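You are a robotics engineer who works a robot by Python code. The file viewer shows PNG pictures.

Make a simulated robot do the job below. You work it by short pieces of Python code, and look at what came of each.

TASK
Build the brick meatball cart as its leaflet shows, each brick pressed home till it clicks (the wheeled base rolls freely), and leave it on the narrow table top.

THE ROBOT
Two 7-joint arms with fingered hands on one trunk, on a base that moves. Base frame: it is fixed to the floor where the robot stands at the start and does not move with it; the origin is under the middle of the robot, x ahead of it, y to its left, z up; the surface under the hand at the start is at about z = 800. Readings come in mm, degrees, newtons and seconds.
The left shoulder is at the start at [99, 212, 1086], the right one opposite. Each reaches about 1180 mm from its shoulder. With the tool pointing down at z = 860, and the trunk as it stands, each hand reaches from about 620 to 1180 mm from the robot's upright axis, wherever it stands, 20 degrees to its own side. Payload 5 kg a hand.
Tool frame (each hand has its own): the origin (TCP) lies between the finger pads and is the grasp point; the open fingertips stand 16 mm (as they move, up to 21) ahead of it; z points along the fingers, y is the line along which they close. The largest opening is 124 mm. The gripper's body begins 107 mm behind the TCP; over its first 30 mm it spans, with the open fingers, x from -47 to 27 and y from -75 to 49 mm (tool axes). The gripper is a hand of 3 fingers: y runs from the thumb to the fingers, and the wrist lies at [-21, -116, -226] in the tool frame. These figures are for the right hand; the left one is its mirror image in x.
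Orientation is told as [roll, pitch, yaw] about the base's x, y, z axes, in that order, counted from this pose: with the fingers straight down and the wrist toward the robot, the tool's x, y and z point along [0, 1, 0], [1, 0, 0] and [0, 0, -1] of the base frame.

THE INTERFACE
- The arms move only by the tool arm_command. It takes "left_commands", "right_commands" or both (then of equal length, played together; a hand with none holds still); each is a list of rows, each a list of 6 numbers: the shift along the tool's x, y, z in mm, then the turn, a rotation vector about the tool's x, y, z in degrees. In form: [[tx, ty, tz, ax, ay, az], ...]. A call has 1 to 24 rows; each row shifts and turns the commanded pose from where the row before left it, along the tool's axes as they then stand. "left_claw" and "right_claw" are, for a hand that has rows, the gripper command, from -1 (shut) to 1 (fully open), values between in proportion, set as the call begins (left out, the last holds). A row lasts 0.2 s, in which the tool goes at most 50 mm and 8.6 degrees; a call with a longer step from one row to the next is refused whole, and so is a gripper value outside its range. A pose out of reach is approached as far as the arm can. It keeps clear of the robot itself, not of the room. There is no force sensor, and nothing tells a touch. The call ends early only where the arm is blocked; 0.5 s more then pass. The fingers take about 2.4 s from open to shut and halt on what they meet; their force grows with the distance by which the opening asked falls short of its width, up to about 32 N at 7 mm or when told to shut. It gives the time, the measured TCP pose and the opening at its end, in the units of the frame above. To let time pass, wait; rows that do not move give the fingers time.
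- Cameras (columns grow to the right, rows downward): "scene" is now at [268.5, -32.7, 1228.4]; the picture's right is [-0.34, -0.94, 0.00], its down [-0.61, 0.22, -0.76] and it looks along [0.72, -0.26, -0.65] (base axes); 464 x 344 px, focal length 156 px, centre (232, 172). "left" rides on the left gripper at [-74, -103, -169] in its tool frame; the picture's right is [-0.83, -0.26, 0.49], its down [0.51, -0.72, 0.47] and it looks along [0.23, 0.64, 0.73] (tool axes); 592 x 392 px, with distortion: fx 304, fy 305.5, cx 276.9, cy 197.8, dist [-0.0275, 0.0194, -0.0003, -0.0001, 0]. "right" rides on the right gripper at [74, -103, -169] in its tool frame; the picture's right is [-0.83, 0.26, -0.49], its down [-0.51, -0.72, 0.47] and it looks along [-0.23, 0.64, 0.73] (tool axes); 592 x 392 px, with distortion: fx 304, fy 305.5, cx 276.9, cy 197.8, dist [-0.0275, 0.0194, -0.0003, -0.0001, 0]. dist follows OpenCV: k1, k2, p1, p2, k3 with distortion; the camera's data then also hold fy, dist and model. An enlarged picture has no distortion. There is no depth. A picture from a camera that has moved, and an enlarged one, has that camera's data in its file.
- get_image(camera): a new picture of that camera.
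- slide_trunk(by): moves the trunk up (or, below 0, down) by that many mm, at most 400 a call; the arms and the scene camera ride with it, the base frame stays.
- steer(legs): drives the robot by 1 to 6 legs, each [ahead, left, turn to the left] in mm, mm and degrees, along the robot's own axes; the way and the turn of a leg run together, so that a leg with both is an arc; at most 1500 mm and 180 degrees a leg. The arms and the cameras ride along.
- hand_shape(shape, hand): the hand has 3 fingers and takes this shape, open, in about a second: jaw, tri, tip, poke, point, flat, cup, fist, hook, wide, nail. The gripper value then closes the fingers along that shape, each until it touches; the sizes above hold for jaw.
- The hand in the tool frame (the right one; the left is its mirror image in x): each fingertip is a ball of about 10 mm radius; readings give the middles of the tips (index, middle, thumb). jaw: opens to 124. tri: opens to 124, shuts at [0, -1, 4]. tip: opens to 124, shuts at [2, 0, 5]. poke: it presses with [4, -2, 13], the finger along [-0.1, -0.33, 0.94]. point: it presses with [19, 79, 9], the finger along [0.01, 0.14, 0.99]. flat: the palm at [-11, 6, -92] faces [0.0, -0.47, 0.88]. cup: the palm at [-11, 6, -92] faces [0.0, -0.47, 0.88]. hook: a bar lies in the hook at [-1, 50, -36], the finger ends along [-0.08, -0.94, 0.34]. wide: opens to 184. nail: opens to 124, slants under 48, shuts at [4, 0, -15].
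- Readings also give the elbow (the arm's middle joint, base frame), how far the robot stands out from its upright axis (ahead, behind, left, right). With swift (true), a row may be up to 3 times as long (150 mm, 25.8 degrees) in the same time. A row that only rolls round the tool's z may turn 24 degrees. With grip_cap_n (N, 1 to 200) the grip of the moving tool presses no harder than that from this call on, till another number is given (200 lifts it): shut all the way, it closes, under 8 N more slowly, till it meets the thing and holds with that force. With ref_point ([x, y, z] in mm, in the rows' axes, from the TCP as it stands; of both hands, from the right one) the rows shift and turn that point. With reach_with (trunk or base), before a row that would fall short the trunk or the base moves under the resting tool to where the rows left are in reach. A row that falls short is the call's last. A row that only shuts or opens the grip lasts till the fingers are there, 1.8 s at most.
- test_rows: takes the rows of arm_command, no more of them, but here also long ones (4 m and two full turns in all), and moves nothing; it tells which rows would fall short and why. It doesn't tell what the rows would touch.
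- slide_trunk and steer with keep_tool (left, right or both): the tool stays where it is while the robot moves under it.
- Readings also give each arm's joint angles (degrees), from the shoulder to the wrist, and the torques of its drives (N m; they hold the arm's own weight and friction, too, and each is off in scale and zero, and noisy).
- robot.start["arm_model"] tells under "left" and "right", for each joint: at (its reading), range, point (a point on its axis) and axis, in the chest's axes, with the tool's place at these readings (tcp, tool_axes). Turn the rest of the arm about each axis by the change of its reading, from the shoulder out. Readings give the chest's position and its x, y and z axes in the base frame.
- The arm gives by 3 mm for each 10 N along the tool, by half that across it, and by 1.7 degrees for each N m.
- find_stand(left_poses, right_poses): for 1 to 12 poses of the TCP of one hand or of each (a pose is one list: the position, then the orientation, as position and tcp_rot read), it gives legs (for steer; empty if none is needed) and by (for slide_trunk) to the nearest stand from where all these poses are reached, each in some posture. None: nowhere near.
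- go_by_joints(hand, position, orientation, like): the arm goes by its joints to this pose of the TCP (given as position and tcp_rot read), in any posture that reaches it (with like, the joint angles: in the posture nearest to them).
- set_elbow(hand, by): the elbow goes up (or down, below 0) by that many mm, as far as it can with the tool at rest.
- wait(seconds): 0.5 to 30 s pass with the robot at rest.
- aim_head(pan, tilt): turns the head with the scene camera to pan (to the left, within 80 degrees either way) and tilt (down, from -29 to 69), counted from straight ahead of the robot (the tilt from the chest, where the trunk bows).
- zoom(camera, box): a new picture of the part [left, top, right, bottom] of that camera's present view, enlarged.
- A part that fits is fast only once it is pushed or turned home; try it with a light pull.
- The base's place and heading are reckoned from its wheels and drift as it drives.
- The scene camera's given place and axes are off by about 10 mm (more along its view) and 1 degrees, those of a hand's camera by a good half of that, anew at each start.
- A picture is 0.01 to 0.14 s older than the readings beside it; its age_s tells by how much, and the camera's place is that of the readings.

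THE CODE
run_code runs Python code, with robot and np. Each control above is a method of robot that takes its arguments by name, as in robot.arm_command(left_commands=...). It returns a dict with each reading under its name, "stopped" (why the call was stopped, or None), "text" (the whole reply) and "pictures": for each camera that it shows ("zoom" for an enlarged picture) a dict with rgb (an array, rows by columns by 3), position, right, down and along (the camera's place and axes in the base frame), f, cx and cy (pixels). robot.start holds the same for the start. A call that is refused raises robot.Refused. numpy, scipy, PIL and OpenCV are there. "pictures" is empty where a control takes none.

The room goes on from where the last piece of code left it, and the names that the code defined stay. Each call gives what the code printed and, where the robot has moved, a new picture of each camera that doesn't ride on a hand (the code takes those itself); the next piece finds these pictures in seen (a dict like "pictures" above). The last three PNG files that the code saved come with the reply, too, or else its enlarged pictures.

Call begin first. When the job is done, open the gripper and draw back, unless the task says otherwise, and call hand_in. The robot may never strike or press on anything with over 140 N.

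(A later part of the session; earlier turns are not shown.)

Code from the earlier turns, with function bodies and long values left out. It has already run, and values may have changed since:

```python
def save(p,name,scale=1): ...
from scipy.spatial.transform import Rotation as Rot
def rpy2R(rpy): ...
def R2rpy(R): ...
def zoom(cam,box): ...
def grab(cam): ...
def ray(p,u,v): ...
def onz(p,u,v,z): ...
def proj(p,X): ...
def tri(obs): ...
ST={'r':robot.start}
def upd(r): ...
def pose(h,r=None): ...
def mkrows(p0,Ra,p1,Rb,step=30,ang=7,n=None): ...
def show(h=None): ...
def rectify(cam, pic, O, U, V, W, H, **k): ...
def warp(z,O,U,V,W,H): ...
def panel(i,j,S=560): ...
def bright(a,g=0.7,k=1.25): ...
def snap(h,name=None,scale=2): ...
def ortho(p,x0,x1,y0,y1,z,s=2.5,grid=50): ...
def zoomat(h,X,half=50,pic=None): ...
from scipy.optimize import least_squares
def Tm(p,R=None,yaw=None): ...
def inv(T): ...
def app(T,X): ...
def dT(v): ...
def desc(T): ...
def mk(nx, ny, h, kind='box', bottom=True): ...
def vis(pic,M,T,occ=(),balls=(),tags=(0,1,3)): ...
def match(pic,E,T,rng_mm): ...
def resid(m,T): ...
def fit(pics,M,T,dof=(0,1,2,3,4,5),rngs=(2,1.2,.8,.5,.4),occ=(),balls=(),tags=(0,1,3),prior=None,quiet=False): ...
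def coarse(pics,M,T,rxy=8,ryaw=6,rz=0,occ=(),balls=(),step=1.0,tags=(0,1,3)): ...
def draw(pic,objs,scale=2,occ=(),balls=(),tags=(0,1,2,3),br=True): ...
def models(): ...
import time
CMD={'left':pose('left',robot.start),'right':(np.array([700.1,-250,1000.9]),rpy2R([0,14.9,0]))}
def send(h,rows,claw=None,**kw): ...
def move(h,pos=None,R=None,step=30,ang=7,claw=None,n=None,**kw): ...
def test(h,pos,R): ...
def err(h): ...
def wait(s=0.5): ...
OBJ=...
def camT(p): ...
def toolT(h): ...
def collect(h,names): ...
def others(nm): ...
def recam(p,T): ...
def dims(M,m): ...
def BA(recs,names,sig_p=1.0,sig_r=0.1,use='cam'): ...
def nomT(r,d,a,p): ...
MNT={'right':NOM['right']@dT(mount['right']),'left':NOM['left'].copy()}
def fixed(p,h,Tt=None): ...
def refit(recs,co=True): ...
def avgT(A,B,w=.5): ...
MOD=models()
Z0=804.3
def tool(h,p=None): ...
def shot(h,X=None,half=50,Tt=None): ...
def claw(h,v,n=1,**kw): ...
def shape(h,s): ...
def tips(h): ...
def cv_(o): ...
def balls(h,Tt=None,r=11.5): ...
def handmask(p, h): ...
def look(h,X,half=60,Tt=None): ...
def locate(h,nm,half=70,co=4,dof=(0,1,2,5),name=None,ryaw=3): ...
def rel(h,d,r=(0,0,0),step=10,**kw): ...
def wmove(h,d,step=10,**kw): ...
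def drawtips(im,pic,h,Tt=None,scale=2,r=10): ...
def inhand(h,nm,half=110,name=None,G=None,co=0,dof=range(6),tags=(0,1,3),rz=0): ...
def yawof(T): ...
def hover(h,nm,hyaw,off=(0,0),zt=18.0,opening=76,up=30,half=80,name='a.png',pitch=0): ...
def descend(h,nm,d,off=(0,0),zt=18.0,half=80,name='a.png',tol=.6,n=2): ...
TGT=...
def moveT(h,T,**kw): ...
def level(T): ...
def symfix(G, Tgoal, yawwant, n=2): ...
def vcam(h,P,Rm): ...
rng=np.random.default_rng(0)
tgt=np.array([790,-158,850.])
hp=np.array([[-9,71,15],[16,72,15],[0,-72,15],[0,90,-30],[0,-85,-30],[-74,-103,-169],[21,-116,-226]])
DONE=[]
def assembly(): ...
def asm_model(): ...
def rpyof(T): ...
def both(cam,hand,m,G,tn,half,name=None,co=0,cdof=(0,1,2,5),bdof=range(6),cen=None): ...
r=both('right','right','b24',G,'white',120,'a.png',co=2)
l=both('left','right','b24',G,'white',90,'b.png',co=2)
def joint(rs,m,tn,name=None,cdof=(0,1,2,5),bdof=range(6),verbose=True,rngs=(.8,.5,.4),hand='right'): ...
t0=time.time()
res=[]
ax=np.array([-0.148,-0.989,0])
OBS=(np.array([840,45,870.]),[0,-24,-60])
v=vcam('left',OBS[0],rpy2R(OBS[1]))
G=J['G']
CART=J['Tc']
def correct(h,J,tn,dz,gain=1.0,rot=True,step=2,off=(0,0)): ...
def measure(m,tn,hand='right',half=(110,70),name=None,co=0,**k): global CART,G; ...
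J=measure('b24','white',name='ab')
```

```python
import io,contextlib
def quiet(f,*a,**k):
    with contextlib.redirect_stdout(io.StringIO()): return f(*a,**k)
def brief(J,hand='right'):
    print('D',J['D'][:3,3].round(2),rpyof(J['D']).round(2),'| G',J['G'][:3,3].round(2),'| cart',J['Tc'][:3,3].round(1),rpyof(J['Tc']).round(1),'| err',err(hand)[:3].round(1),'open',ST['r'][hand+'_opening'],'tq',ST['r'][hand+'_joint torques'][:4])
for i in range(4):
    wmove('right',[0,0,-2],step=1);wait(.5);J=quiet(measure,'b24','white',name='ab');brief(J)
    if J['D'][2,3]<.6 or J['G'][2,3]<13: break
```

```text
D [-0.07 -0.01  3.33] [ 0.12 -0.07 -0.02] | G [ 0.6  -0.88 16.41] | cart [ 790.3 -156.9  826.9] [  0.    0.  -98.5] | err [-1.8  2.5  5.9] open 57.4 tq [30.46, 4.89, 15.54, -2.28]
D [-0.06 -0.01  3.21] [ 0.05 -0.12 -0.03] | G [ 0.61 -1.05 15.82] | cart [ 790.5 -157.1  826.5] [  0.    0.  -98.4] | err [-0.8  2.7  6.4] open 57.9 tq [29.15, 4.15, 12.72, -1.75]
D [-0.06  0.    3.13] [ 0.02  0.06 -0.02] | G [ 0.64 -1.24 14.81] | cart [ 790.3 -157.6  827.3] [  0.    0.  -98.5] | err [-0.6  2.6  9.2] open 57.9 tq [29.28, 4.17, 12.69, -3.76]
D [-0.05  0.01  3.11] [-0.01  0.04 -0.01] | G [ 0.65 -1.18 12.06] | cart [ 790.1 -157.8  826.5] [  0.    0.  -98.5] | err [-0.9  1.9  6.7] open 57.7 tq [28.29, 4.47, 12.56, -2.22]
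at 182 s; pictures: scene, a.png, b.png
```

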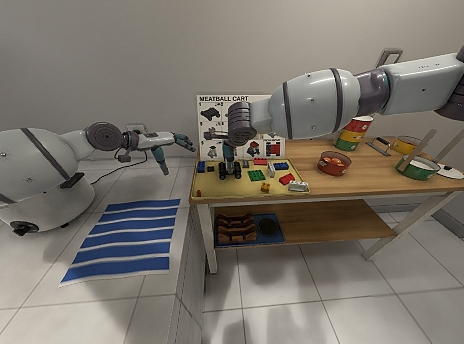

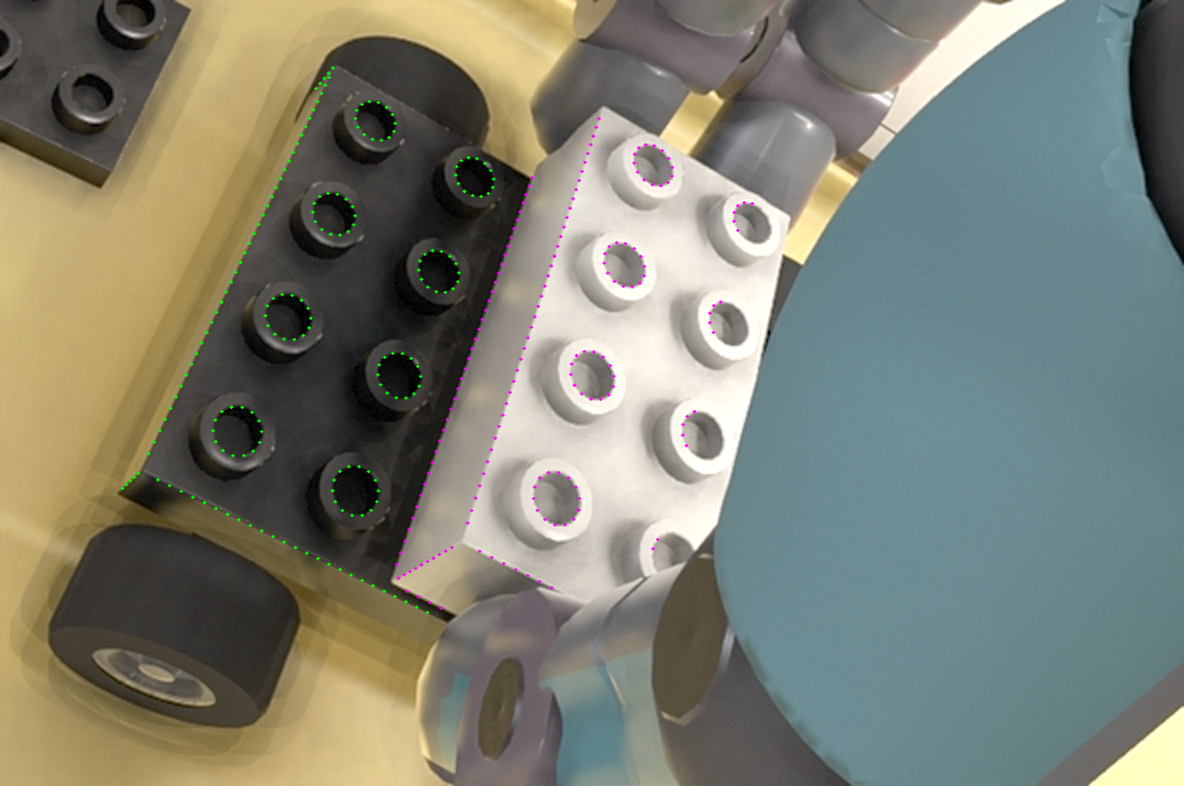

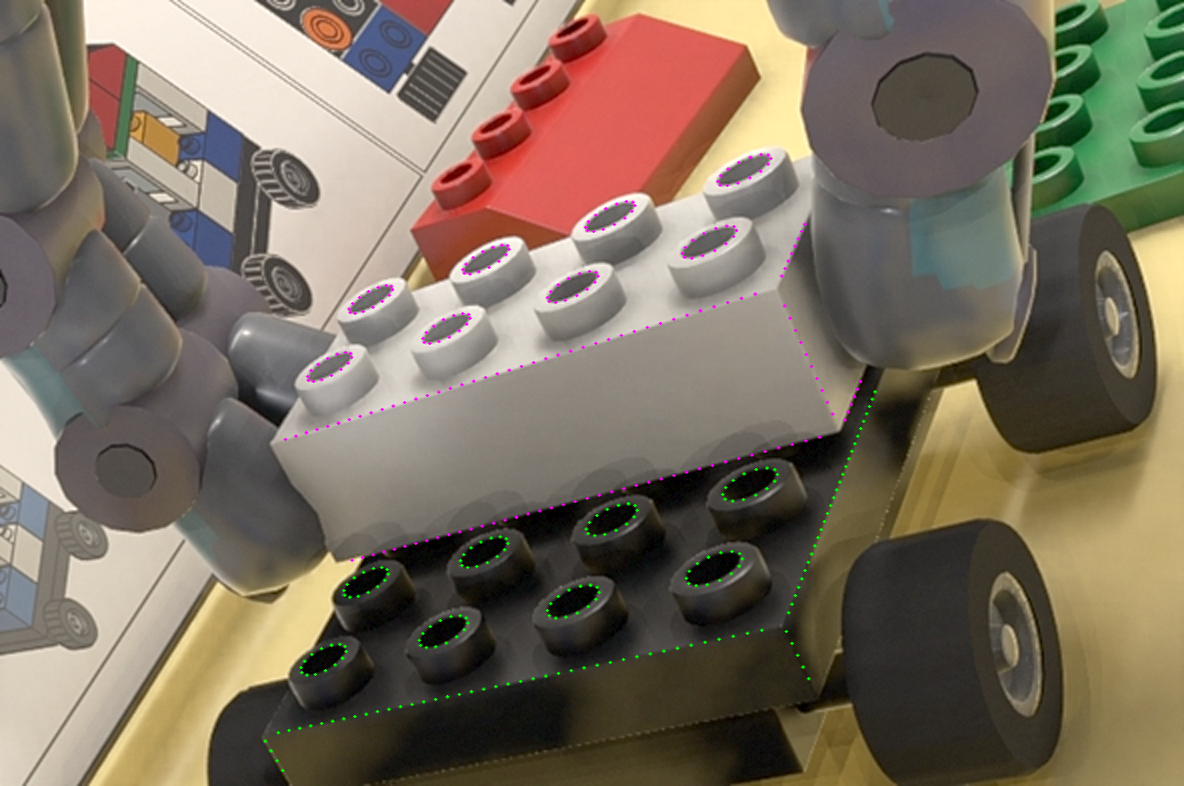

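```python
def jac(h,r=None):
    r=r or ST['r'];am=robot.start['arm_model'][h];q=np.array(r[h+'_joint angles'])-np.array(am['at'])
    Tc_=Tm(r['chest position'],np.array(r['chest axes']).T);T=np.eye(4);ax=[];pt=[]
    for i in range(7):
        a=np.array(am['axis'][i]);p=np.array(am['point'][i]);ax.append(Tc_[:3,:3]@T[:3,:3]@a);pt.append(app(Tc_@T,p))
        Rm=Rot.from_rotvec(a*np.radians(q[i])).as_matrix();T=T@Tm(p-Rm@p,Rm)
    tcp=np.array(r[h+'_position']);return np.array([np.cross(a,tcp-p)/1000 for a,p in zip(ax,pt)]),app(Tc_@T,am['tcp'])
TQ0={}
def tare(h): TQ0[h]=np.array(ST['r'][h+'_joint torques'])
def force(h):
    Jm,_=jac(h);d=np.array(ST['r'][h+'_joint torques'])-TQ0[h];w=1/np.array([1,1,.8,.8,.25,.25,.2])
    return -np.linalg.lstsq(Jm*w[:,None],d*w,rcond=None)[0]
TQ0['right']=np.array([35.8,4.9,18.1,-2.8,-1.08,.24,.36]);print(jac('right'),force('right'))
def brief(J,hand='right'):
    print('D',J['D'][:3,3].round(2),rpyof(J['D']).round(2),'| G',J['G'][:3,3].round(2),'| cart',J['Tc'][:3,3].round(1),rpyof(J['Tc']).round(1),'| err',err(hand)[:3].round(1),'open',ST['r'][hand+'_opening'],'F',force(hand).round(0))
claw('right',-1,grip_cap_n=30);wait(.5);J=quiet(measure,'b24','white',name='ab');brief(J)
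for i in range(5):
    wmove('right',[0,0,-2],step=1);wait(.5);J=quiet(measure,'b24','white',name='ab');brief(J)
    if J['D'][2,3]<.6 or J['G'][2,3]<8: break
```

```text
(array([[ 0.24,  0.  ,  0.69],
       [-0.05,  0.56, -0.02],
       [ 0.15,  0.34,  0.52],
       [-0.47,  0.32, -0.12],
       [-0.19,  0.06, -0.1 ],
       [ 0.04,  0.25,  0.03],
       [ 0.02,  0.04,  0.01]]), array([ 791.5 , -158.07,  852.67])) [-1.41  0.57 11.03]
D [-0.07 -0.02  3.09] [-0.05  0.12 -0.12] | G [ 0.74 -1.21 11.63] | cart [ 790.2 -157.9  826.4] [  0.    0.  -98.3] | err [-1.2  1.4  6. ] open 53.7 F [-2.  1. 11.]
D [-0.06 -0.01  3.08] [-0.09  0.15 -0.11] | G [ 0.77 -1.02 11.54] | cart [ 790.3 -157.4  826.4] [  0.    0.  -98.5] | err [-1.2  1.7  7.9] open 53.7 F [-1.  1. 13.]
D [-0.06  0.01  2.97] [-0.12  0.34 -0.13] | G [ 0.76 -1.01 11.43] | cart [ 790.5 -156.1  827.1] [  0.    0.  -98.5] | err [-0.   3.5 11.5] open 53.7 F [-2.  1. 17.]
D [-0.05  0.02  2.82] [-0.08  0.34 -0.07] | G [ 0.64 -1.25 11.28] | cart [ 790.7 -156.3  827.4] [  0.    0.  -98.5] | err [ 0.3  3.5 13.2] open 53.8 F [-3.  2. 19.]
D [ 0.07  0.04 -0.09] [-0.03 -0.13 -0.1 ] | G [ 0.34 -1.35 11.33] | cart [ 790.2 -156.7  827.4] [  0.    0.  -98.6] | err [-0.7  2.9 12.6] open 53.8 F [-0.  0. 15.]
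at 188 s; pictures: scene, a.png, b.png
```

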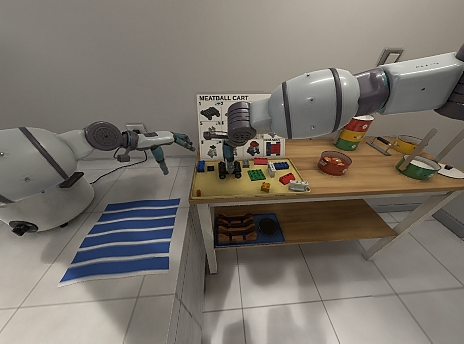

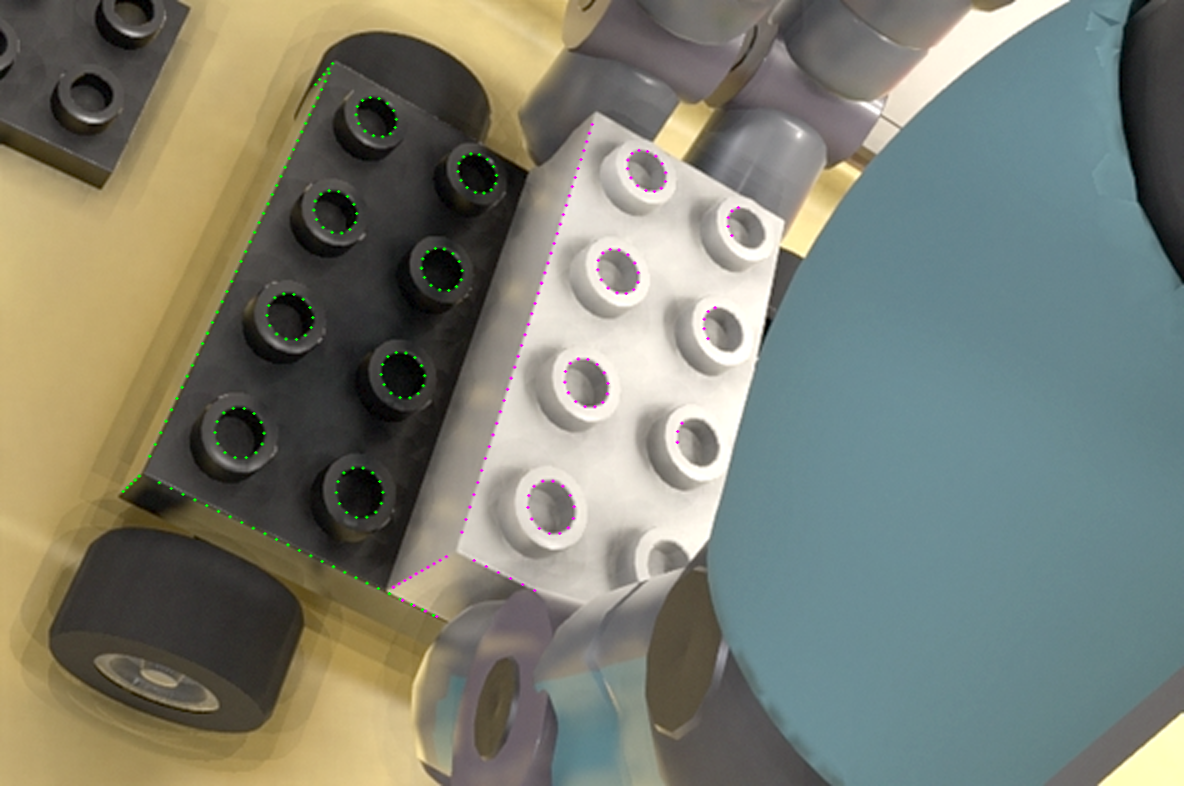

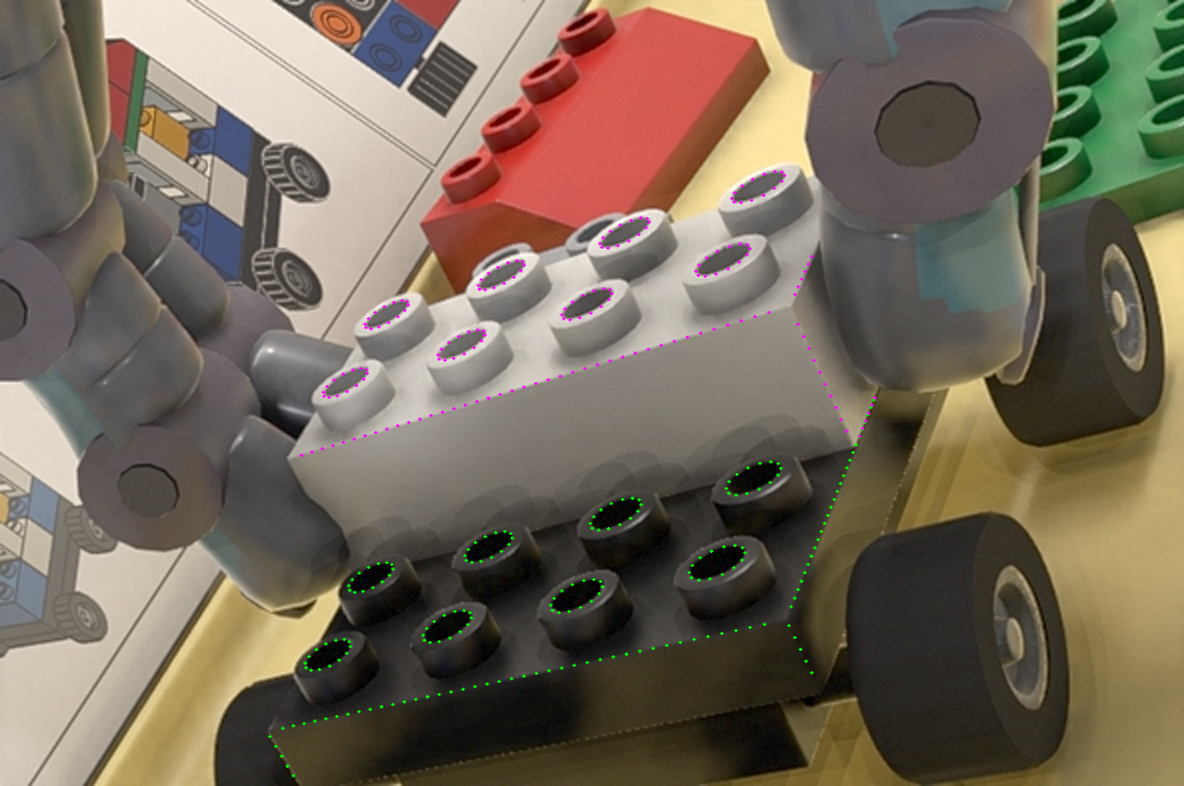

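```python
wmove('right',[0,0,11],step=2);claw('right',-1,grip_cap_n=10);wait(.5);J=quiet(measure,'b24','white');brief(J)
wmove('right',[0,0,4],step=1.5);wait(.5);J=quiet(measure,'b24','white',cdof=range(6),name='ab');brief(J)
wmove('right',[0,0,-(J['Tc'][2,3]-826.6)-1],step=1.5);wait(.5);J=quiet(measure,'b24','white');brief(J)
claw('right',cv_(66));claw('right',cv_(80));wmove('right',[0,0,45],step=8);wait(.5)
DONE.append(('b24','white'));del OBJ['white']
def cartfit(cam='right',half=120,name=None,co=3,dof=(0,1,2,5),cen=(0,0,20),keep=True):
    global CART
    A=asm_model();z=look(cam,app(CART,cen),half);b=balls('left')+balls('right');occ=[(Mo,CART@To_) for Mo,To_ in assembly()]
    T=coarse(z,A,CART,rxy=co,ryaw=1.5,occ=occ,balls=b) if co else CART;occ=[(Mo,T@To_) for Mo,To_ in assembly()]
    T,inf=fit(z,A,T,dof=dof,occ=occ,balls=b)
    if name: save(draw(z,[(A,T)],occ=occ,balls=b,tags=(0,1,3)),name)
    if keep and inf['inl']>.5: CART=level(T);OBJ['base']=('base',CART)
    return T,z
T,z=cartfit(name='c.png')
```

```text
Traceback (most recent call last):
  File "code42", line 2, in <module>
    wmove('right',[0,0,11],step=2);claw('right',-1,grip_cap_n=10);wait(.5);J=quiet(measure,'b24','white');brief(J)
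                                                                             ~~~~~^^^^^^^^^^^^^^^^^^^^^^^
  File "code40", line 4, in quiet
    with contextlib.redirect_stdout(io.StringIO()): return f(*a,**k)
                                                           ~^^^^^^^^
  File "code38", line 14, in measure
    r=both(hand,hand,m,G,tn,half[0],co=co,**k);l=both(oth,hand,m,G,tn,half[1],co=max(co,1),**k)
  File "code36", line 33, in both
    Tc_,i1=fit(z,A,Tc_,dof=cdof,occ=occ+[(M,Tb)],balls=b,quiet=True,rngs=(1.5,1,.6,.4));occ=[(Mo,Tc_@To_) for Mo,To_ in assembly()]
           ~~~^^^^^^^^^^^^^^^^^^^^^^^^^^^^^^^^^^^^^^^^^^^^^^^^^^^^^^^^^^^^^^^^^^^^^^^^^
ValueError: need at least one array to concatenate
at 191 s; pictures: scene, 597_zoom.png
```

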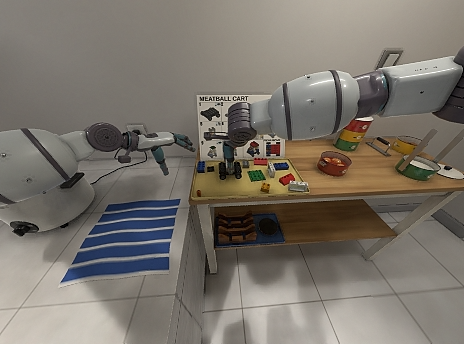

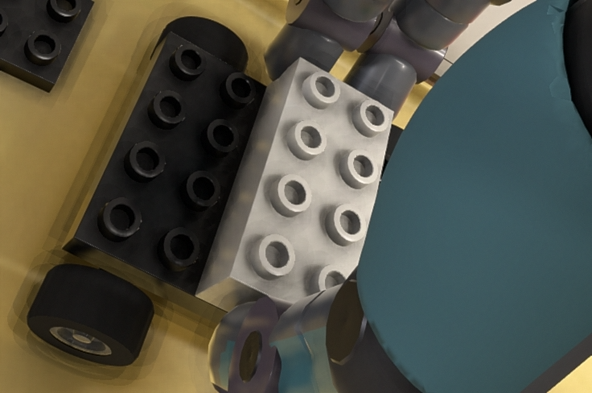

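```python
_vis=vis
def vis(pic,M,T,occ=(),balls=(),tags=(0,1,3)):
    occ=[(Mo,To_) for Mo,To_ in occ if not(Mo is M and np.linalg.norm(To_[:3,3]-T[:3,3])<8)]
    if M['kind']=='asm':
        own=[(Mo,T@To_) for Mo,To_ in M['parts']]
        occ=[(Mo,To_) for Mo,To_ in occ if not any(Mo is M2 and np.linalg.norm(To_[:3,3]-T2[:3,3])<10 for M2,T2 in own)]+own
    return _vis(pic,M,T,occ,balls,tags)
_asm=asm_model
def asm_model():
    A=_asm();A['parts']=assembly();return A
J=measure('b24','white',co=2);brief(J)
wmove('right',[0,0,4],step=1.5);wait(.5);J=measure('b24','white',cdof=range(6),name='ab',co=2);brief(J)
```

```text
right: cart p=[790.07, -158.37, 826.52] rpy=[0.0, 0.0, -98.49] (0.96/188) | brick-target p=[-0.1   0.06 -0.02] rpy=[ 0.02  0.17 -0.02] (0.99/142)
left: cart p=[790.16, -157.51, 827.34] rpy=[0.0, 0.0, -98.2] (0.87/190) | brick-target p=[ 1.55  0.53 -0.74] rpy=[-0.   -0.35 -0.14] (0.89/196)
JOINT cart p=[790.15, -158.17, 826.84] rpy=[0.0, 0.0, -98.45] | brick-target p=[ 0.04 -0.04 -0.03] rpy=[-0.11 -0.18 -0.16] [(0.95, 188), (0.99, 140), (0.87, 190), (0.88, 195)]
   G p=[0.31, -1.34, 12.34] rpy=[179.46, 0.73, -179.89] err [-0.94  1.62  1.32  0.07 -0.13  0.11] open 56.5 tq [35.09, 4.53, 17.83, -3.43, -0.97, 0.06, 0.24]
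D [ 0.04 -0.04 -0.03] [-0.11 -0.18 -0.16] | G [ 0.31 -1.34 12.34] | cart [ 790.2 -158.2  826.8] [  0.    0.  -98.4] | err [-0.9  1.6  1.3] open 56.5 F [-0.  1.  1.]
right: cart p=[788.94, -156.71, 829.53] rpy=[-0.29, 1.23, -98.49] (0.97/188) | brick-target p=[-0.15  0.09 -0.09] rpy=[0.19 0.29 0.01] (0.99/144)
left: cart p=[791.66, -155.11, 828.56] rpy=[-0.1, 0.77, -98.21] (0.36/193) | brick-target p=[ 3.31 -0.69  0.87] rpy=[ 0.07  0.2  -0.04] (0.87/197)
JOINT cart p=[790.22, -156.95, 828.76] rpy=[-0.21, 1.06, -98.5] | brick-target p=[-0.93 -1.84  2.32] rpy=[-0.06  0.07 -0.  ] [(0.95, 182), (0.66, 143), (0.26, 193), (0.84, 201)]
   G p=[1.64, -3.23, 10.27] rpy=[179.35, -0.6, 180.0] err [-2.54  3.12  0.42  0.09 -0.03  0.11] open 56.6 tq [37.08, 4.9, 19.72, -2.99, -1.13, 0.18, 0.22]
D [-0.93 -1.84  2.32] [-0.06  0.07 -0.  ] | G [ 1.64 -3.23 10.27] | cart [ 790.2 -156.9  828.8] [ -0.2   1.1 -98.5] | err [-2.5  3.1  0.4] open 56.6 F [ 1.  0. -3.]
at 192 s; pictures: scene, a.png, b.png
```

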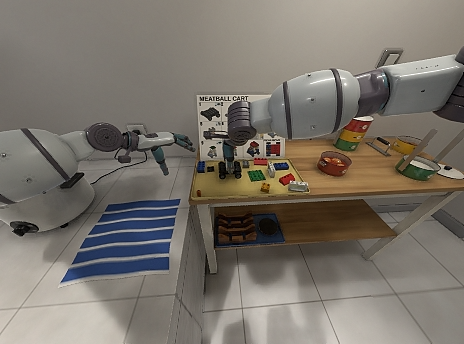

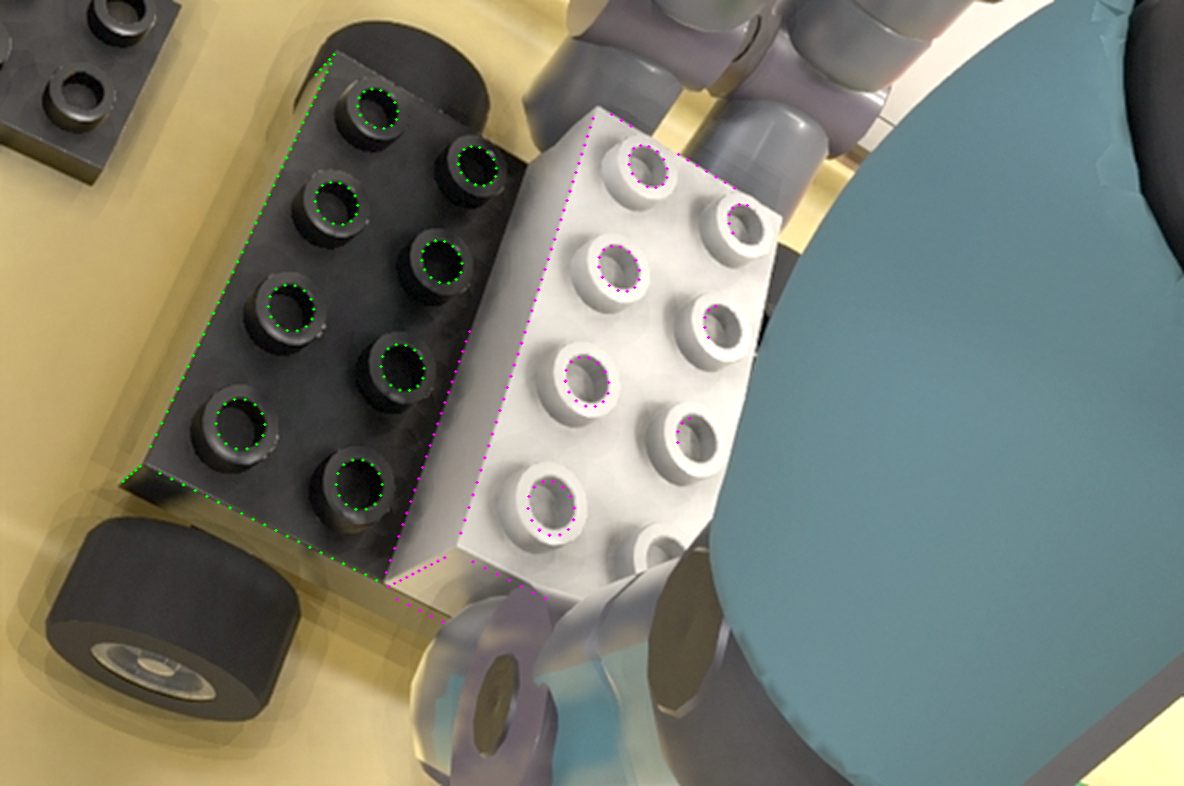

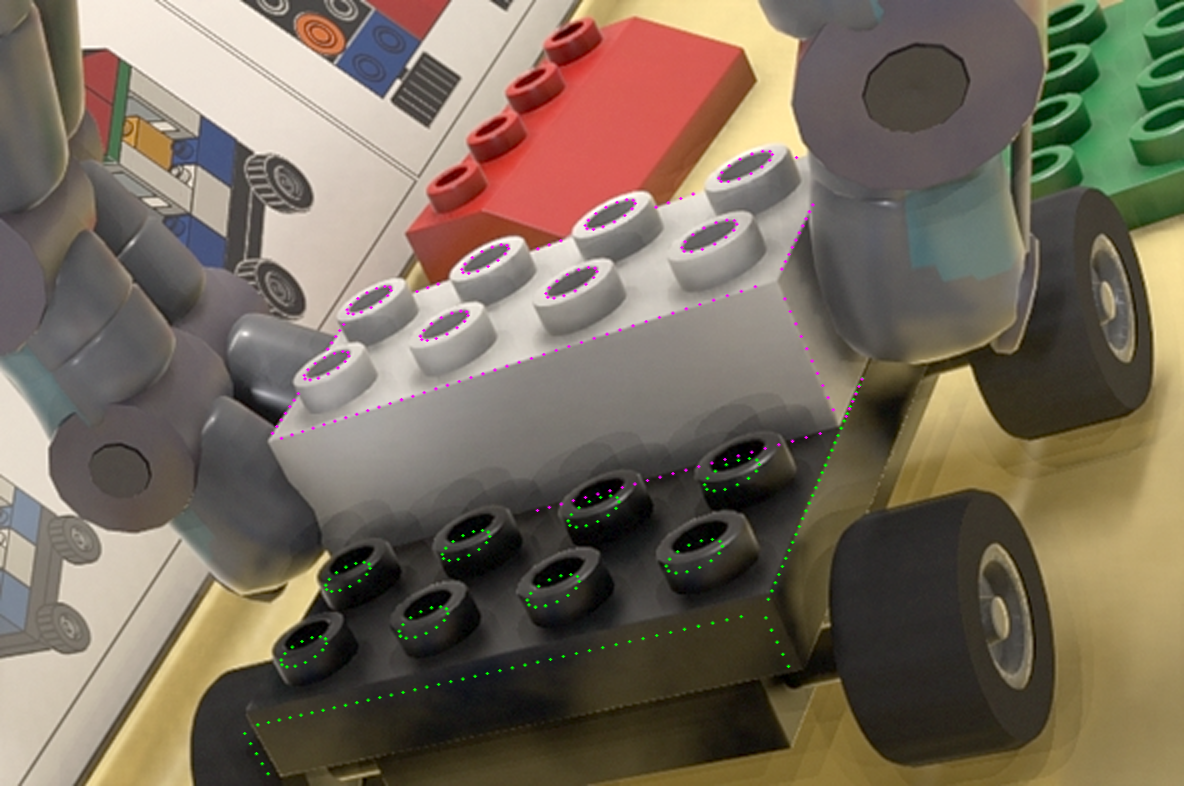

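```python
def measure(m,tn,hand='right',half=(110,70),name=None,co=0,**k):
    global G,CART
    oth='left' if hand=='right' else 'right'
    r=both(hand,hand,m,G,tn,half[0],co=co,**k)
    if r['i1']['inl']>.6: CART=r['Tc']
    if r['i2']['inl']>.6: G=inv(r['Th'])@r['Tb']
    l=both(oth,hand,m,G,tn,half[1],co=max(co,1),**k)
    J=joint([r,l],m,tn,name,hand=hand,**{a:b for a,b in k.items() if a in('cdof','bdof')});G=J['G'];CART=level(J['Tc']);OBJ['base']=('base',CART)
    J['q']=[round(x[i]['inl'],2) for x in (r,l) for i in ('i1','i2')];J['r']=r;J['l']=l
    print('   G',desc(G),'err',err(hand),'open',ST['r'][hand+'_opening'],'tq',ST['r'][hand+'_joint torques']);return J
def brief(J,hand='right'):
    print('D',J['D'][:3,3].round(2),rpyof(J['D']).round(1),'| G',J['G'][:3,3].round(1),'| cart',J['Tc'][:3,3].round(1),rpyof(J['Tc']).round(1),'| err',err(hand)[:3].round(1),'open',ST['r'][hand+'_opening'],'F',force(hand).round(0),J['q'])
wmove('right',[0,0,-4.5],step=1.5);wait(.5);print(force('right'))
claw('right',cv_(66));claw('right',cv_(80));wmove('right',[0,0,45],step=8);wait(.5)
DONE.append(('b24','white'));del OBJ['white'];CART=Tm([790,-157.5,826.6],yaw=-98.5)
def cartfit(cam='right',half=120,name=None,co=3,dof=(0,1,2,5),cen=(0,0,20),keep=True):
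    global CART
    A=asm_model();z=look(cam,app(CART,cen),half);b=balls('left')+balls('right')
    T=coarse(z,A,CART,rxy=co,ryaw=1.5,balls=b) if co else CART
    T,inf=fit(z,A,T,dof=dof,balls=b)
    if name: save(draw(z,[(A,T)],balls=b,tags=(0,1,3)),name)
    if keep and inf['inl']>.5: CART=level(T);OBJ['base']=('base',CART)
    return T,z
T,z=cartfit(name='a.png')
for yw in (83.6,-96.4,-6.4): print(test('right',[767.8,-394,822],[0,0,yw])[:200])
```

```text
[1.04 0.78 1.26]
fit p=[789.98, -158.14, 826.33] rpy=[0.0, 0.0, -98.57] N 411 inl 0.93 med 0.040
ok
ok
ok
at 197 s; pictures: scene, a.png
```

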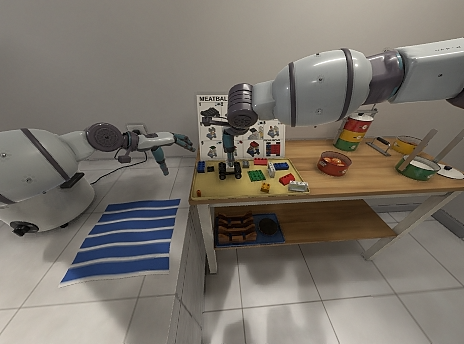

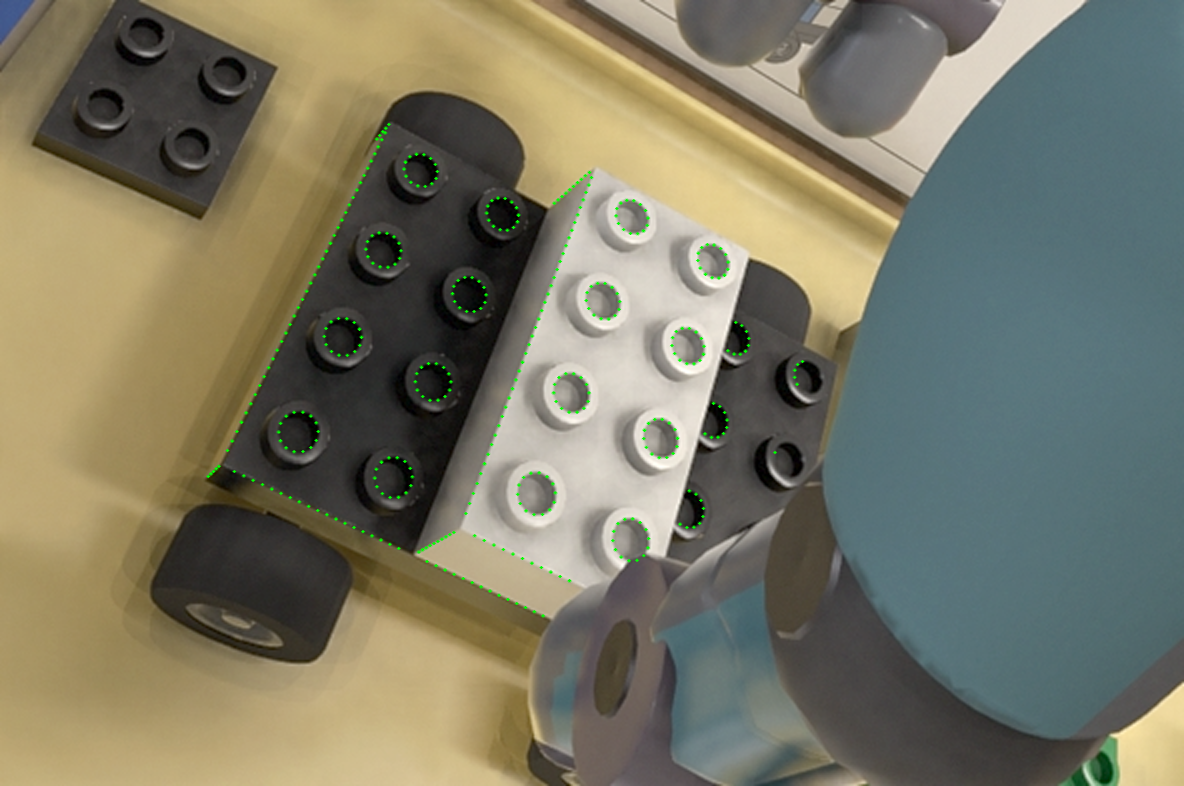

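```python
def grip(h,nm,G,cap=10,half=80,name='b.png',lift=8):
    claw(h,-1,grip_cap_n=cap);wait(.5);G,T=inhand(h,nm,half,G=G,co=3)
    wmove(h,[0,0,lift],step=2);wait(.5);G,T=inhand(h,nm,half,G=G,name=name);return G
d=hover('right','blueB',-6.4,opening=46,up=35)
G=descend('right','blueB',d,zt=17.5);show('right')
G=grip('right','blueB',G,cap=8)
```

```text
fit p=[767.15, -393.66, 803.39] rpy=[0.0, 0.0, -6.34] N 235 inl 0.99 med 0.031
to go [  1.93  -1.05 -35.79] err [-2.72  1.04  0.17  0.3  -0.03  0.1 ]
fit p=[766.94, -394.03, 804.59] rpy=[0.0, 0.0, -6.4] N 202 inl 0.99 med 0.044
to go [-0.45 -0.52 -4.04]
fit p=[768.09, -394.37, 804.91] rpy=[0.0, 0.0, -6.35] N 204 inl 0.99 med 0.041
to go [-1.07  0.68 -1.18]
fit p=[767.84, -394.31, 804.41] rpy=[0.0, 0.0, -6.38] N 197 inl 0.99 med 0.045
to go [-0.34 -0.49 -0.1 ]
right [768.5, -394.0, 822.3] [0.3, 0.0, -6.3] open 44.5 J [-28.9, 112.0, 54.7, 110.4, 62.0, -52.5, 60.3] T [29.8, 10.62, 19.29, -1.29, -0.89, 0.6, 0.22] elb [295.2, -643.6, 1151.9]
fit p=[768.07, -394.64, 805.15] rpy=[-0.94, 0.24, -7.13] N 165 inl 0.99 med 0.031
  G p=[-0.92, -0.02, 16.86] rpy=[178.79, -0.22, 90.82] open 28.2 tips in obj [[22.9, 12.6, 11.9], [22.5, -12.0, 12.7], [-25.2, 1.3, 14.6]]
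fit p=[769.68, -393.84, 812.69] rpy=[-1.16, 0.34, -7.16] N 166 inl 0.99 med 0.028
  G p=[-0.93, -0.15, 16.72] rpy=[178.62, -0.37, 90.84] open 28.2 tips in obj [[23.0, 12.6, 11.9], [22.6, -12.0, 12.6], [-25.1, 1.3, 14.4]]
at 211 s; pictures: scene, a.png, b.png
```

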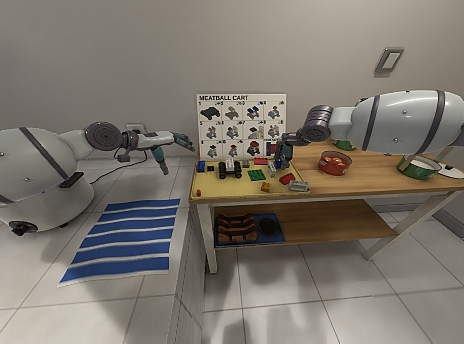

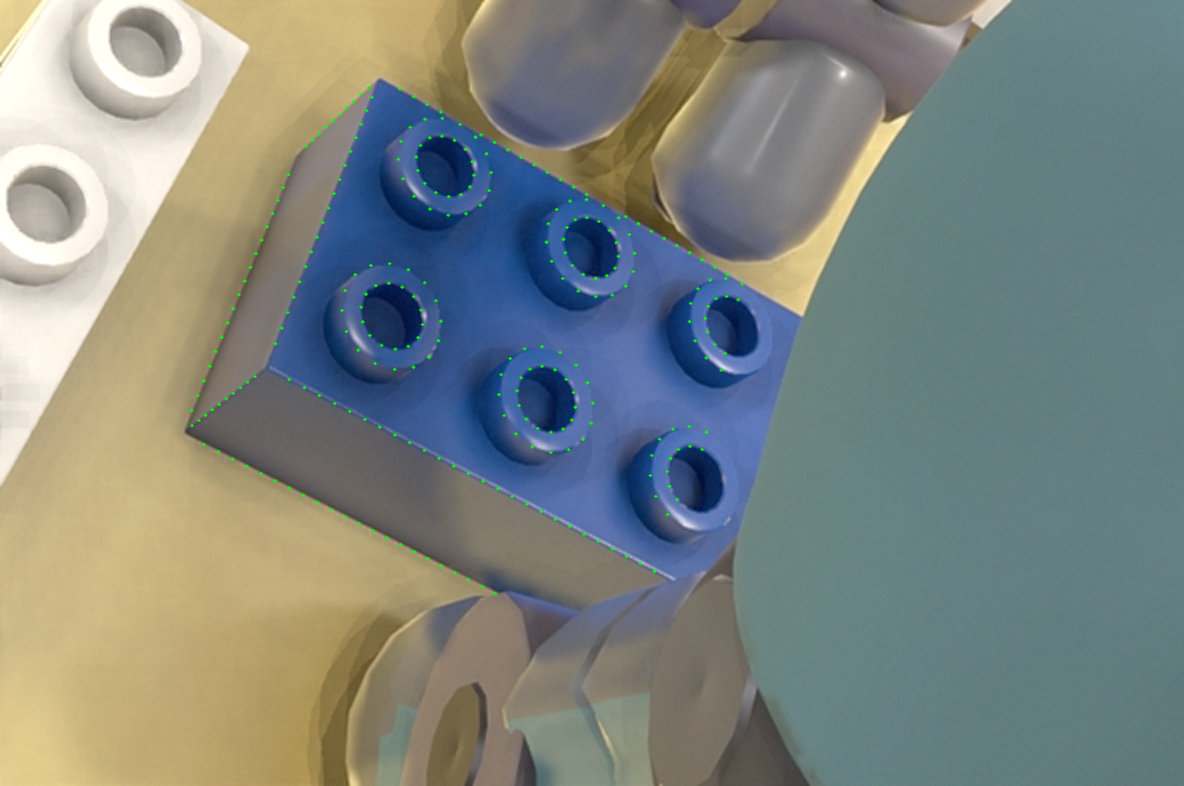

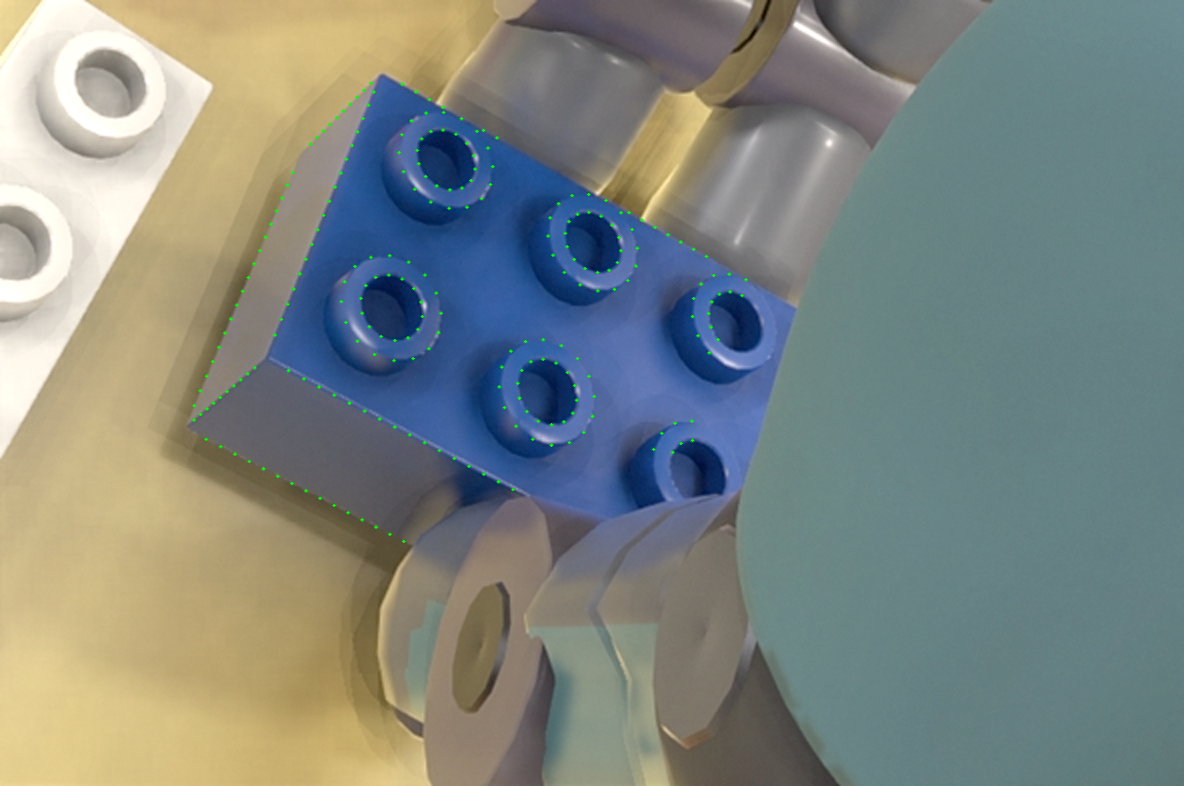

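```python
def carry(h,Tobj,G,zs,up=6,step=15,ang=6):
    Th=Tobj@inv(G);p,Rm=CMD[h]
    if p[2]<zs: move(h,np.r_[p[:2],zs],step=10)
    move(h,np.r_[Th[:2,3],max(zs,Th[2,3]+up)],Th[:3,:3],step=step,ang=ang)
    move(h,Th[:3,3]+[0,0,up],step=8);wait(.5)
def setdown(h,nm,Tobj,G,zs,opening,half=80):
    carry(h,Tobj,G,zs);G,T=inhand(h,nm,half,G=G)
    wmove(h,[0,0,Tobj[2,3]-T[2,3]-1.0],step=2);wait(.5);G,T=inhand(h,nm,half,G=G)
    claw(h,cv_(ST['r'][h+'_opening']+6));claw(h,cv_(opening));wmove(h,[0,0,35],step=8);wait(.4)
    OBJ[nm]=(OBJ[nm][0],Tm([T[0,3],T[1,3],Z0],yaw=yawof(T)))
setdown('right','blueB',Tm([692,-160,Z0],yaw=24),G,885,46)
d=hover('right','blueB',24-90,opening=76)
G=descend('right','blueB',d,zt=17.5);show('right')
G=grip('right','blueB',G,cap=10)
```

```text
fit p=[690.51, -157.74, 811.5] rpy=[2.26, -0.74, 25.38] N 167 inl 0.99 med 0.045
  G p=[-0.76, 0.12, 16.63] rpy=[-179.32, -0.13, 89.9] open 30.0 tips in obj [[23.3, 12.7, 12.8], [23.4, -10.7, 13.5], [-25.2, 0.6, 13.2]]
fit p=[691.64, -157.82, 804.88] rpy=[0.81, -0.62, 25.16] N 165 inl 0.99 med 0.054
  G p=[-1.13, 0.12, 16.5] rpy=[179.3, -0.19, 90.07] open 30.0 tips in obj [[23.2, 12.8, 13.0], [22.6, -10.2, 12.1], [-25.4, 0.9, 12.8]]
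Traceback (most recent call last):
  File "code46", line 12, in <module>
    setdown('right','blueB',Tm([692,-160,Z0],yaw=24),G,885,46)
    ~~~~~~~^^^^^^^^^^^^^^^^^^^^^^^^^^^^^^^^^^^^^^^^^^^^^^^^^^^
  File "code46", line 10, in setdown
    claw(h,cv_(ST['r'][h+'_opening']+6));claw(h,cv_(opening));wmove(h,[0,0,35],step=8);wait(.4)
                                                                                       ~~~~^^^^
  File "code13", line 30, in wait
    def wait(s=0.5): return upd(robot.wait(seconds=s))
                                ~~~~~~~~~~^^^^^^^^^^^
Refused: 0.4 is not a number from 0.5 to 30
at 224 s; pictures: scene, 662_zoom.png, 667_zoom.png
```

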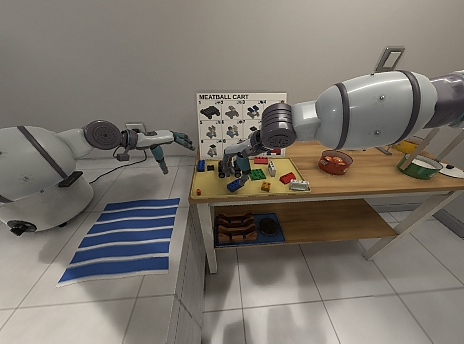

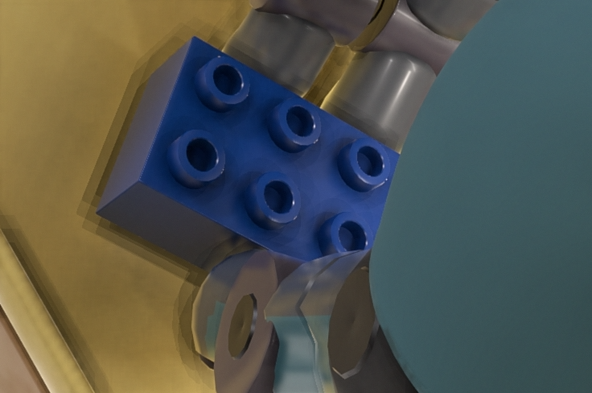

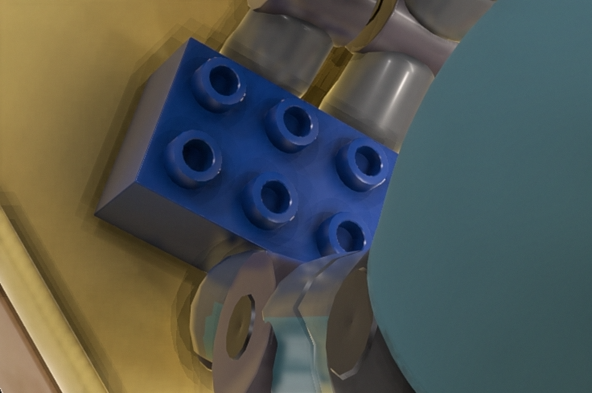

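```python
def wait(s=0.5): return upd(robot.wait(seconds=max(.5,s)))
OBJ['blueB']=('b24',Tm([691.6,-157.8,Z0],yaw=25.1))
wmove('right',[0,0,30])
d=hover('right','blueB',25.1-90,opening=76)
G=descend('right','blueB',d,zt=17.5);show('right')
G=grip('right','blueB',G,cap=10)
```

```text
fit p=[691.28, -158.97, 803.24] rpy=[0.0, 0.0, 25.36] N 292 inl 0.90 med 0.056
to go [  1.1   -3.   -31.24] err [-1.3   2.1  -0.1   0.17 -0.36  0.4 ]
fit p=[692.15, -158.9, 803.79] rpy=[0.0, 0.0, 25.33] N 246 inl 0.92 med 0.056
to go [ 0.38  0.12 -4.66]
fit p=[690.8, -158.48, 803.94] rpy=[0.0, 0.0, 25.32] N 215 inl 0.94 med 0.058
to go [-0.49  0.48  1.02]
fit p=[691.03, -158.87, 804.04] rpy=[0.0, 0.0, 25.32] N 227 inl 0.93 med 0.059
to go [ 0.42  0.24 -0.54]
right [691.6, -159.0, 822.4] [0.4, 0.0, -64.5] open 72.3 J [-32.4, 146.1, 60.2, 117.1, 76.0, -96.6, 144.8] T [35.81, 3.44, 16.38, -4.58, -1.05, -0.99, 0.38] elb [492.0, -453.0, 1215.3]
fit p=[690.81, -159.02, 804.07] rpy=[-0.1, 0.98, 25.14] N 199 inl 0.91 med 0.051
  G p=[0.08, -0.02, 18.03] rpy=[179.89, -1.37, 0.37] open 58.3 tips in obj [[12.7, -38.8, 13.5], [-13.1, -39.1, 11.8], [-0.8, 39.8, 14.9]]
fit p=[694.02, -156.62, 811.11] rpy=[-0.26, -4.01, 25.83] N 208 inl 0.75 med 0.048
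  G p=[1.93, -0.22, 18.41] rpy=[179.73, 3.6, -0.31] open 58.1 tips in obj [[11.5, -39.1, 12.7], [-14.0, -39.0, 13.6], [-1.5, 40.6, 13.9]]
at 238 s; pictures: scene, a.png, b.png
```

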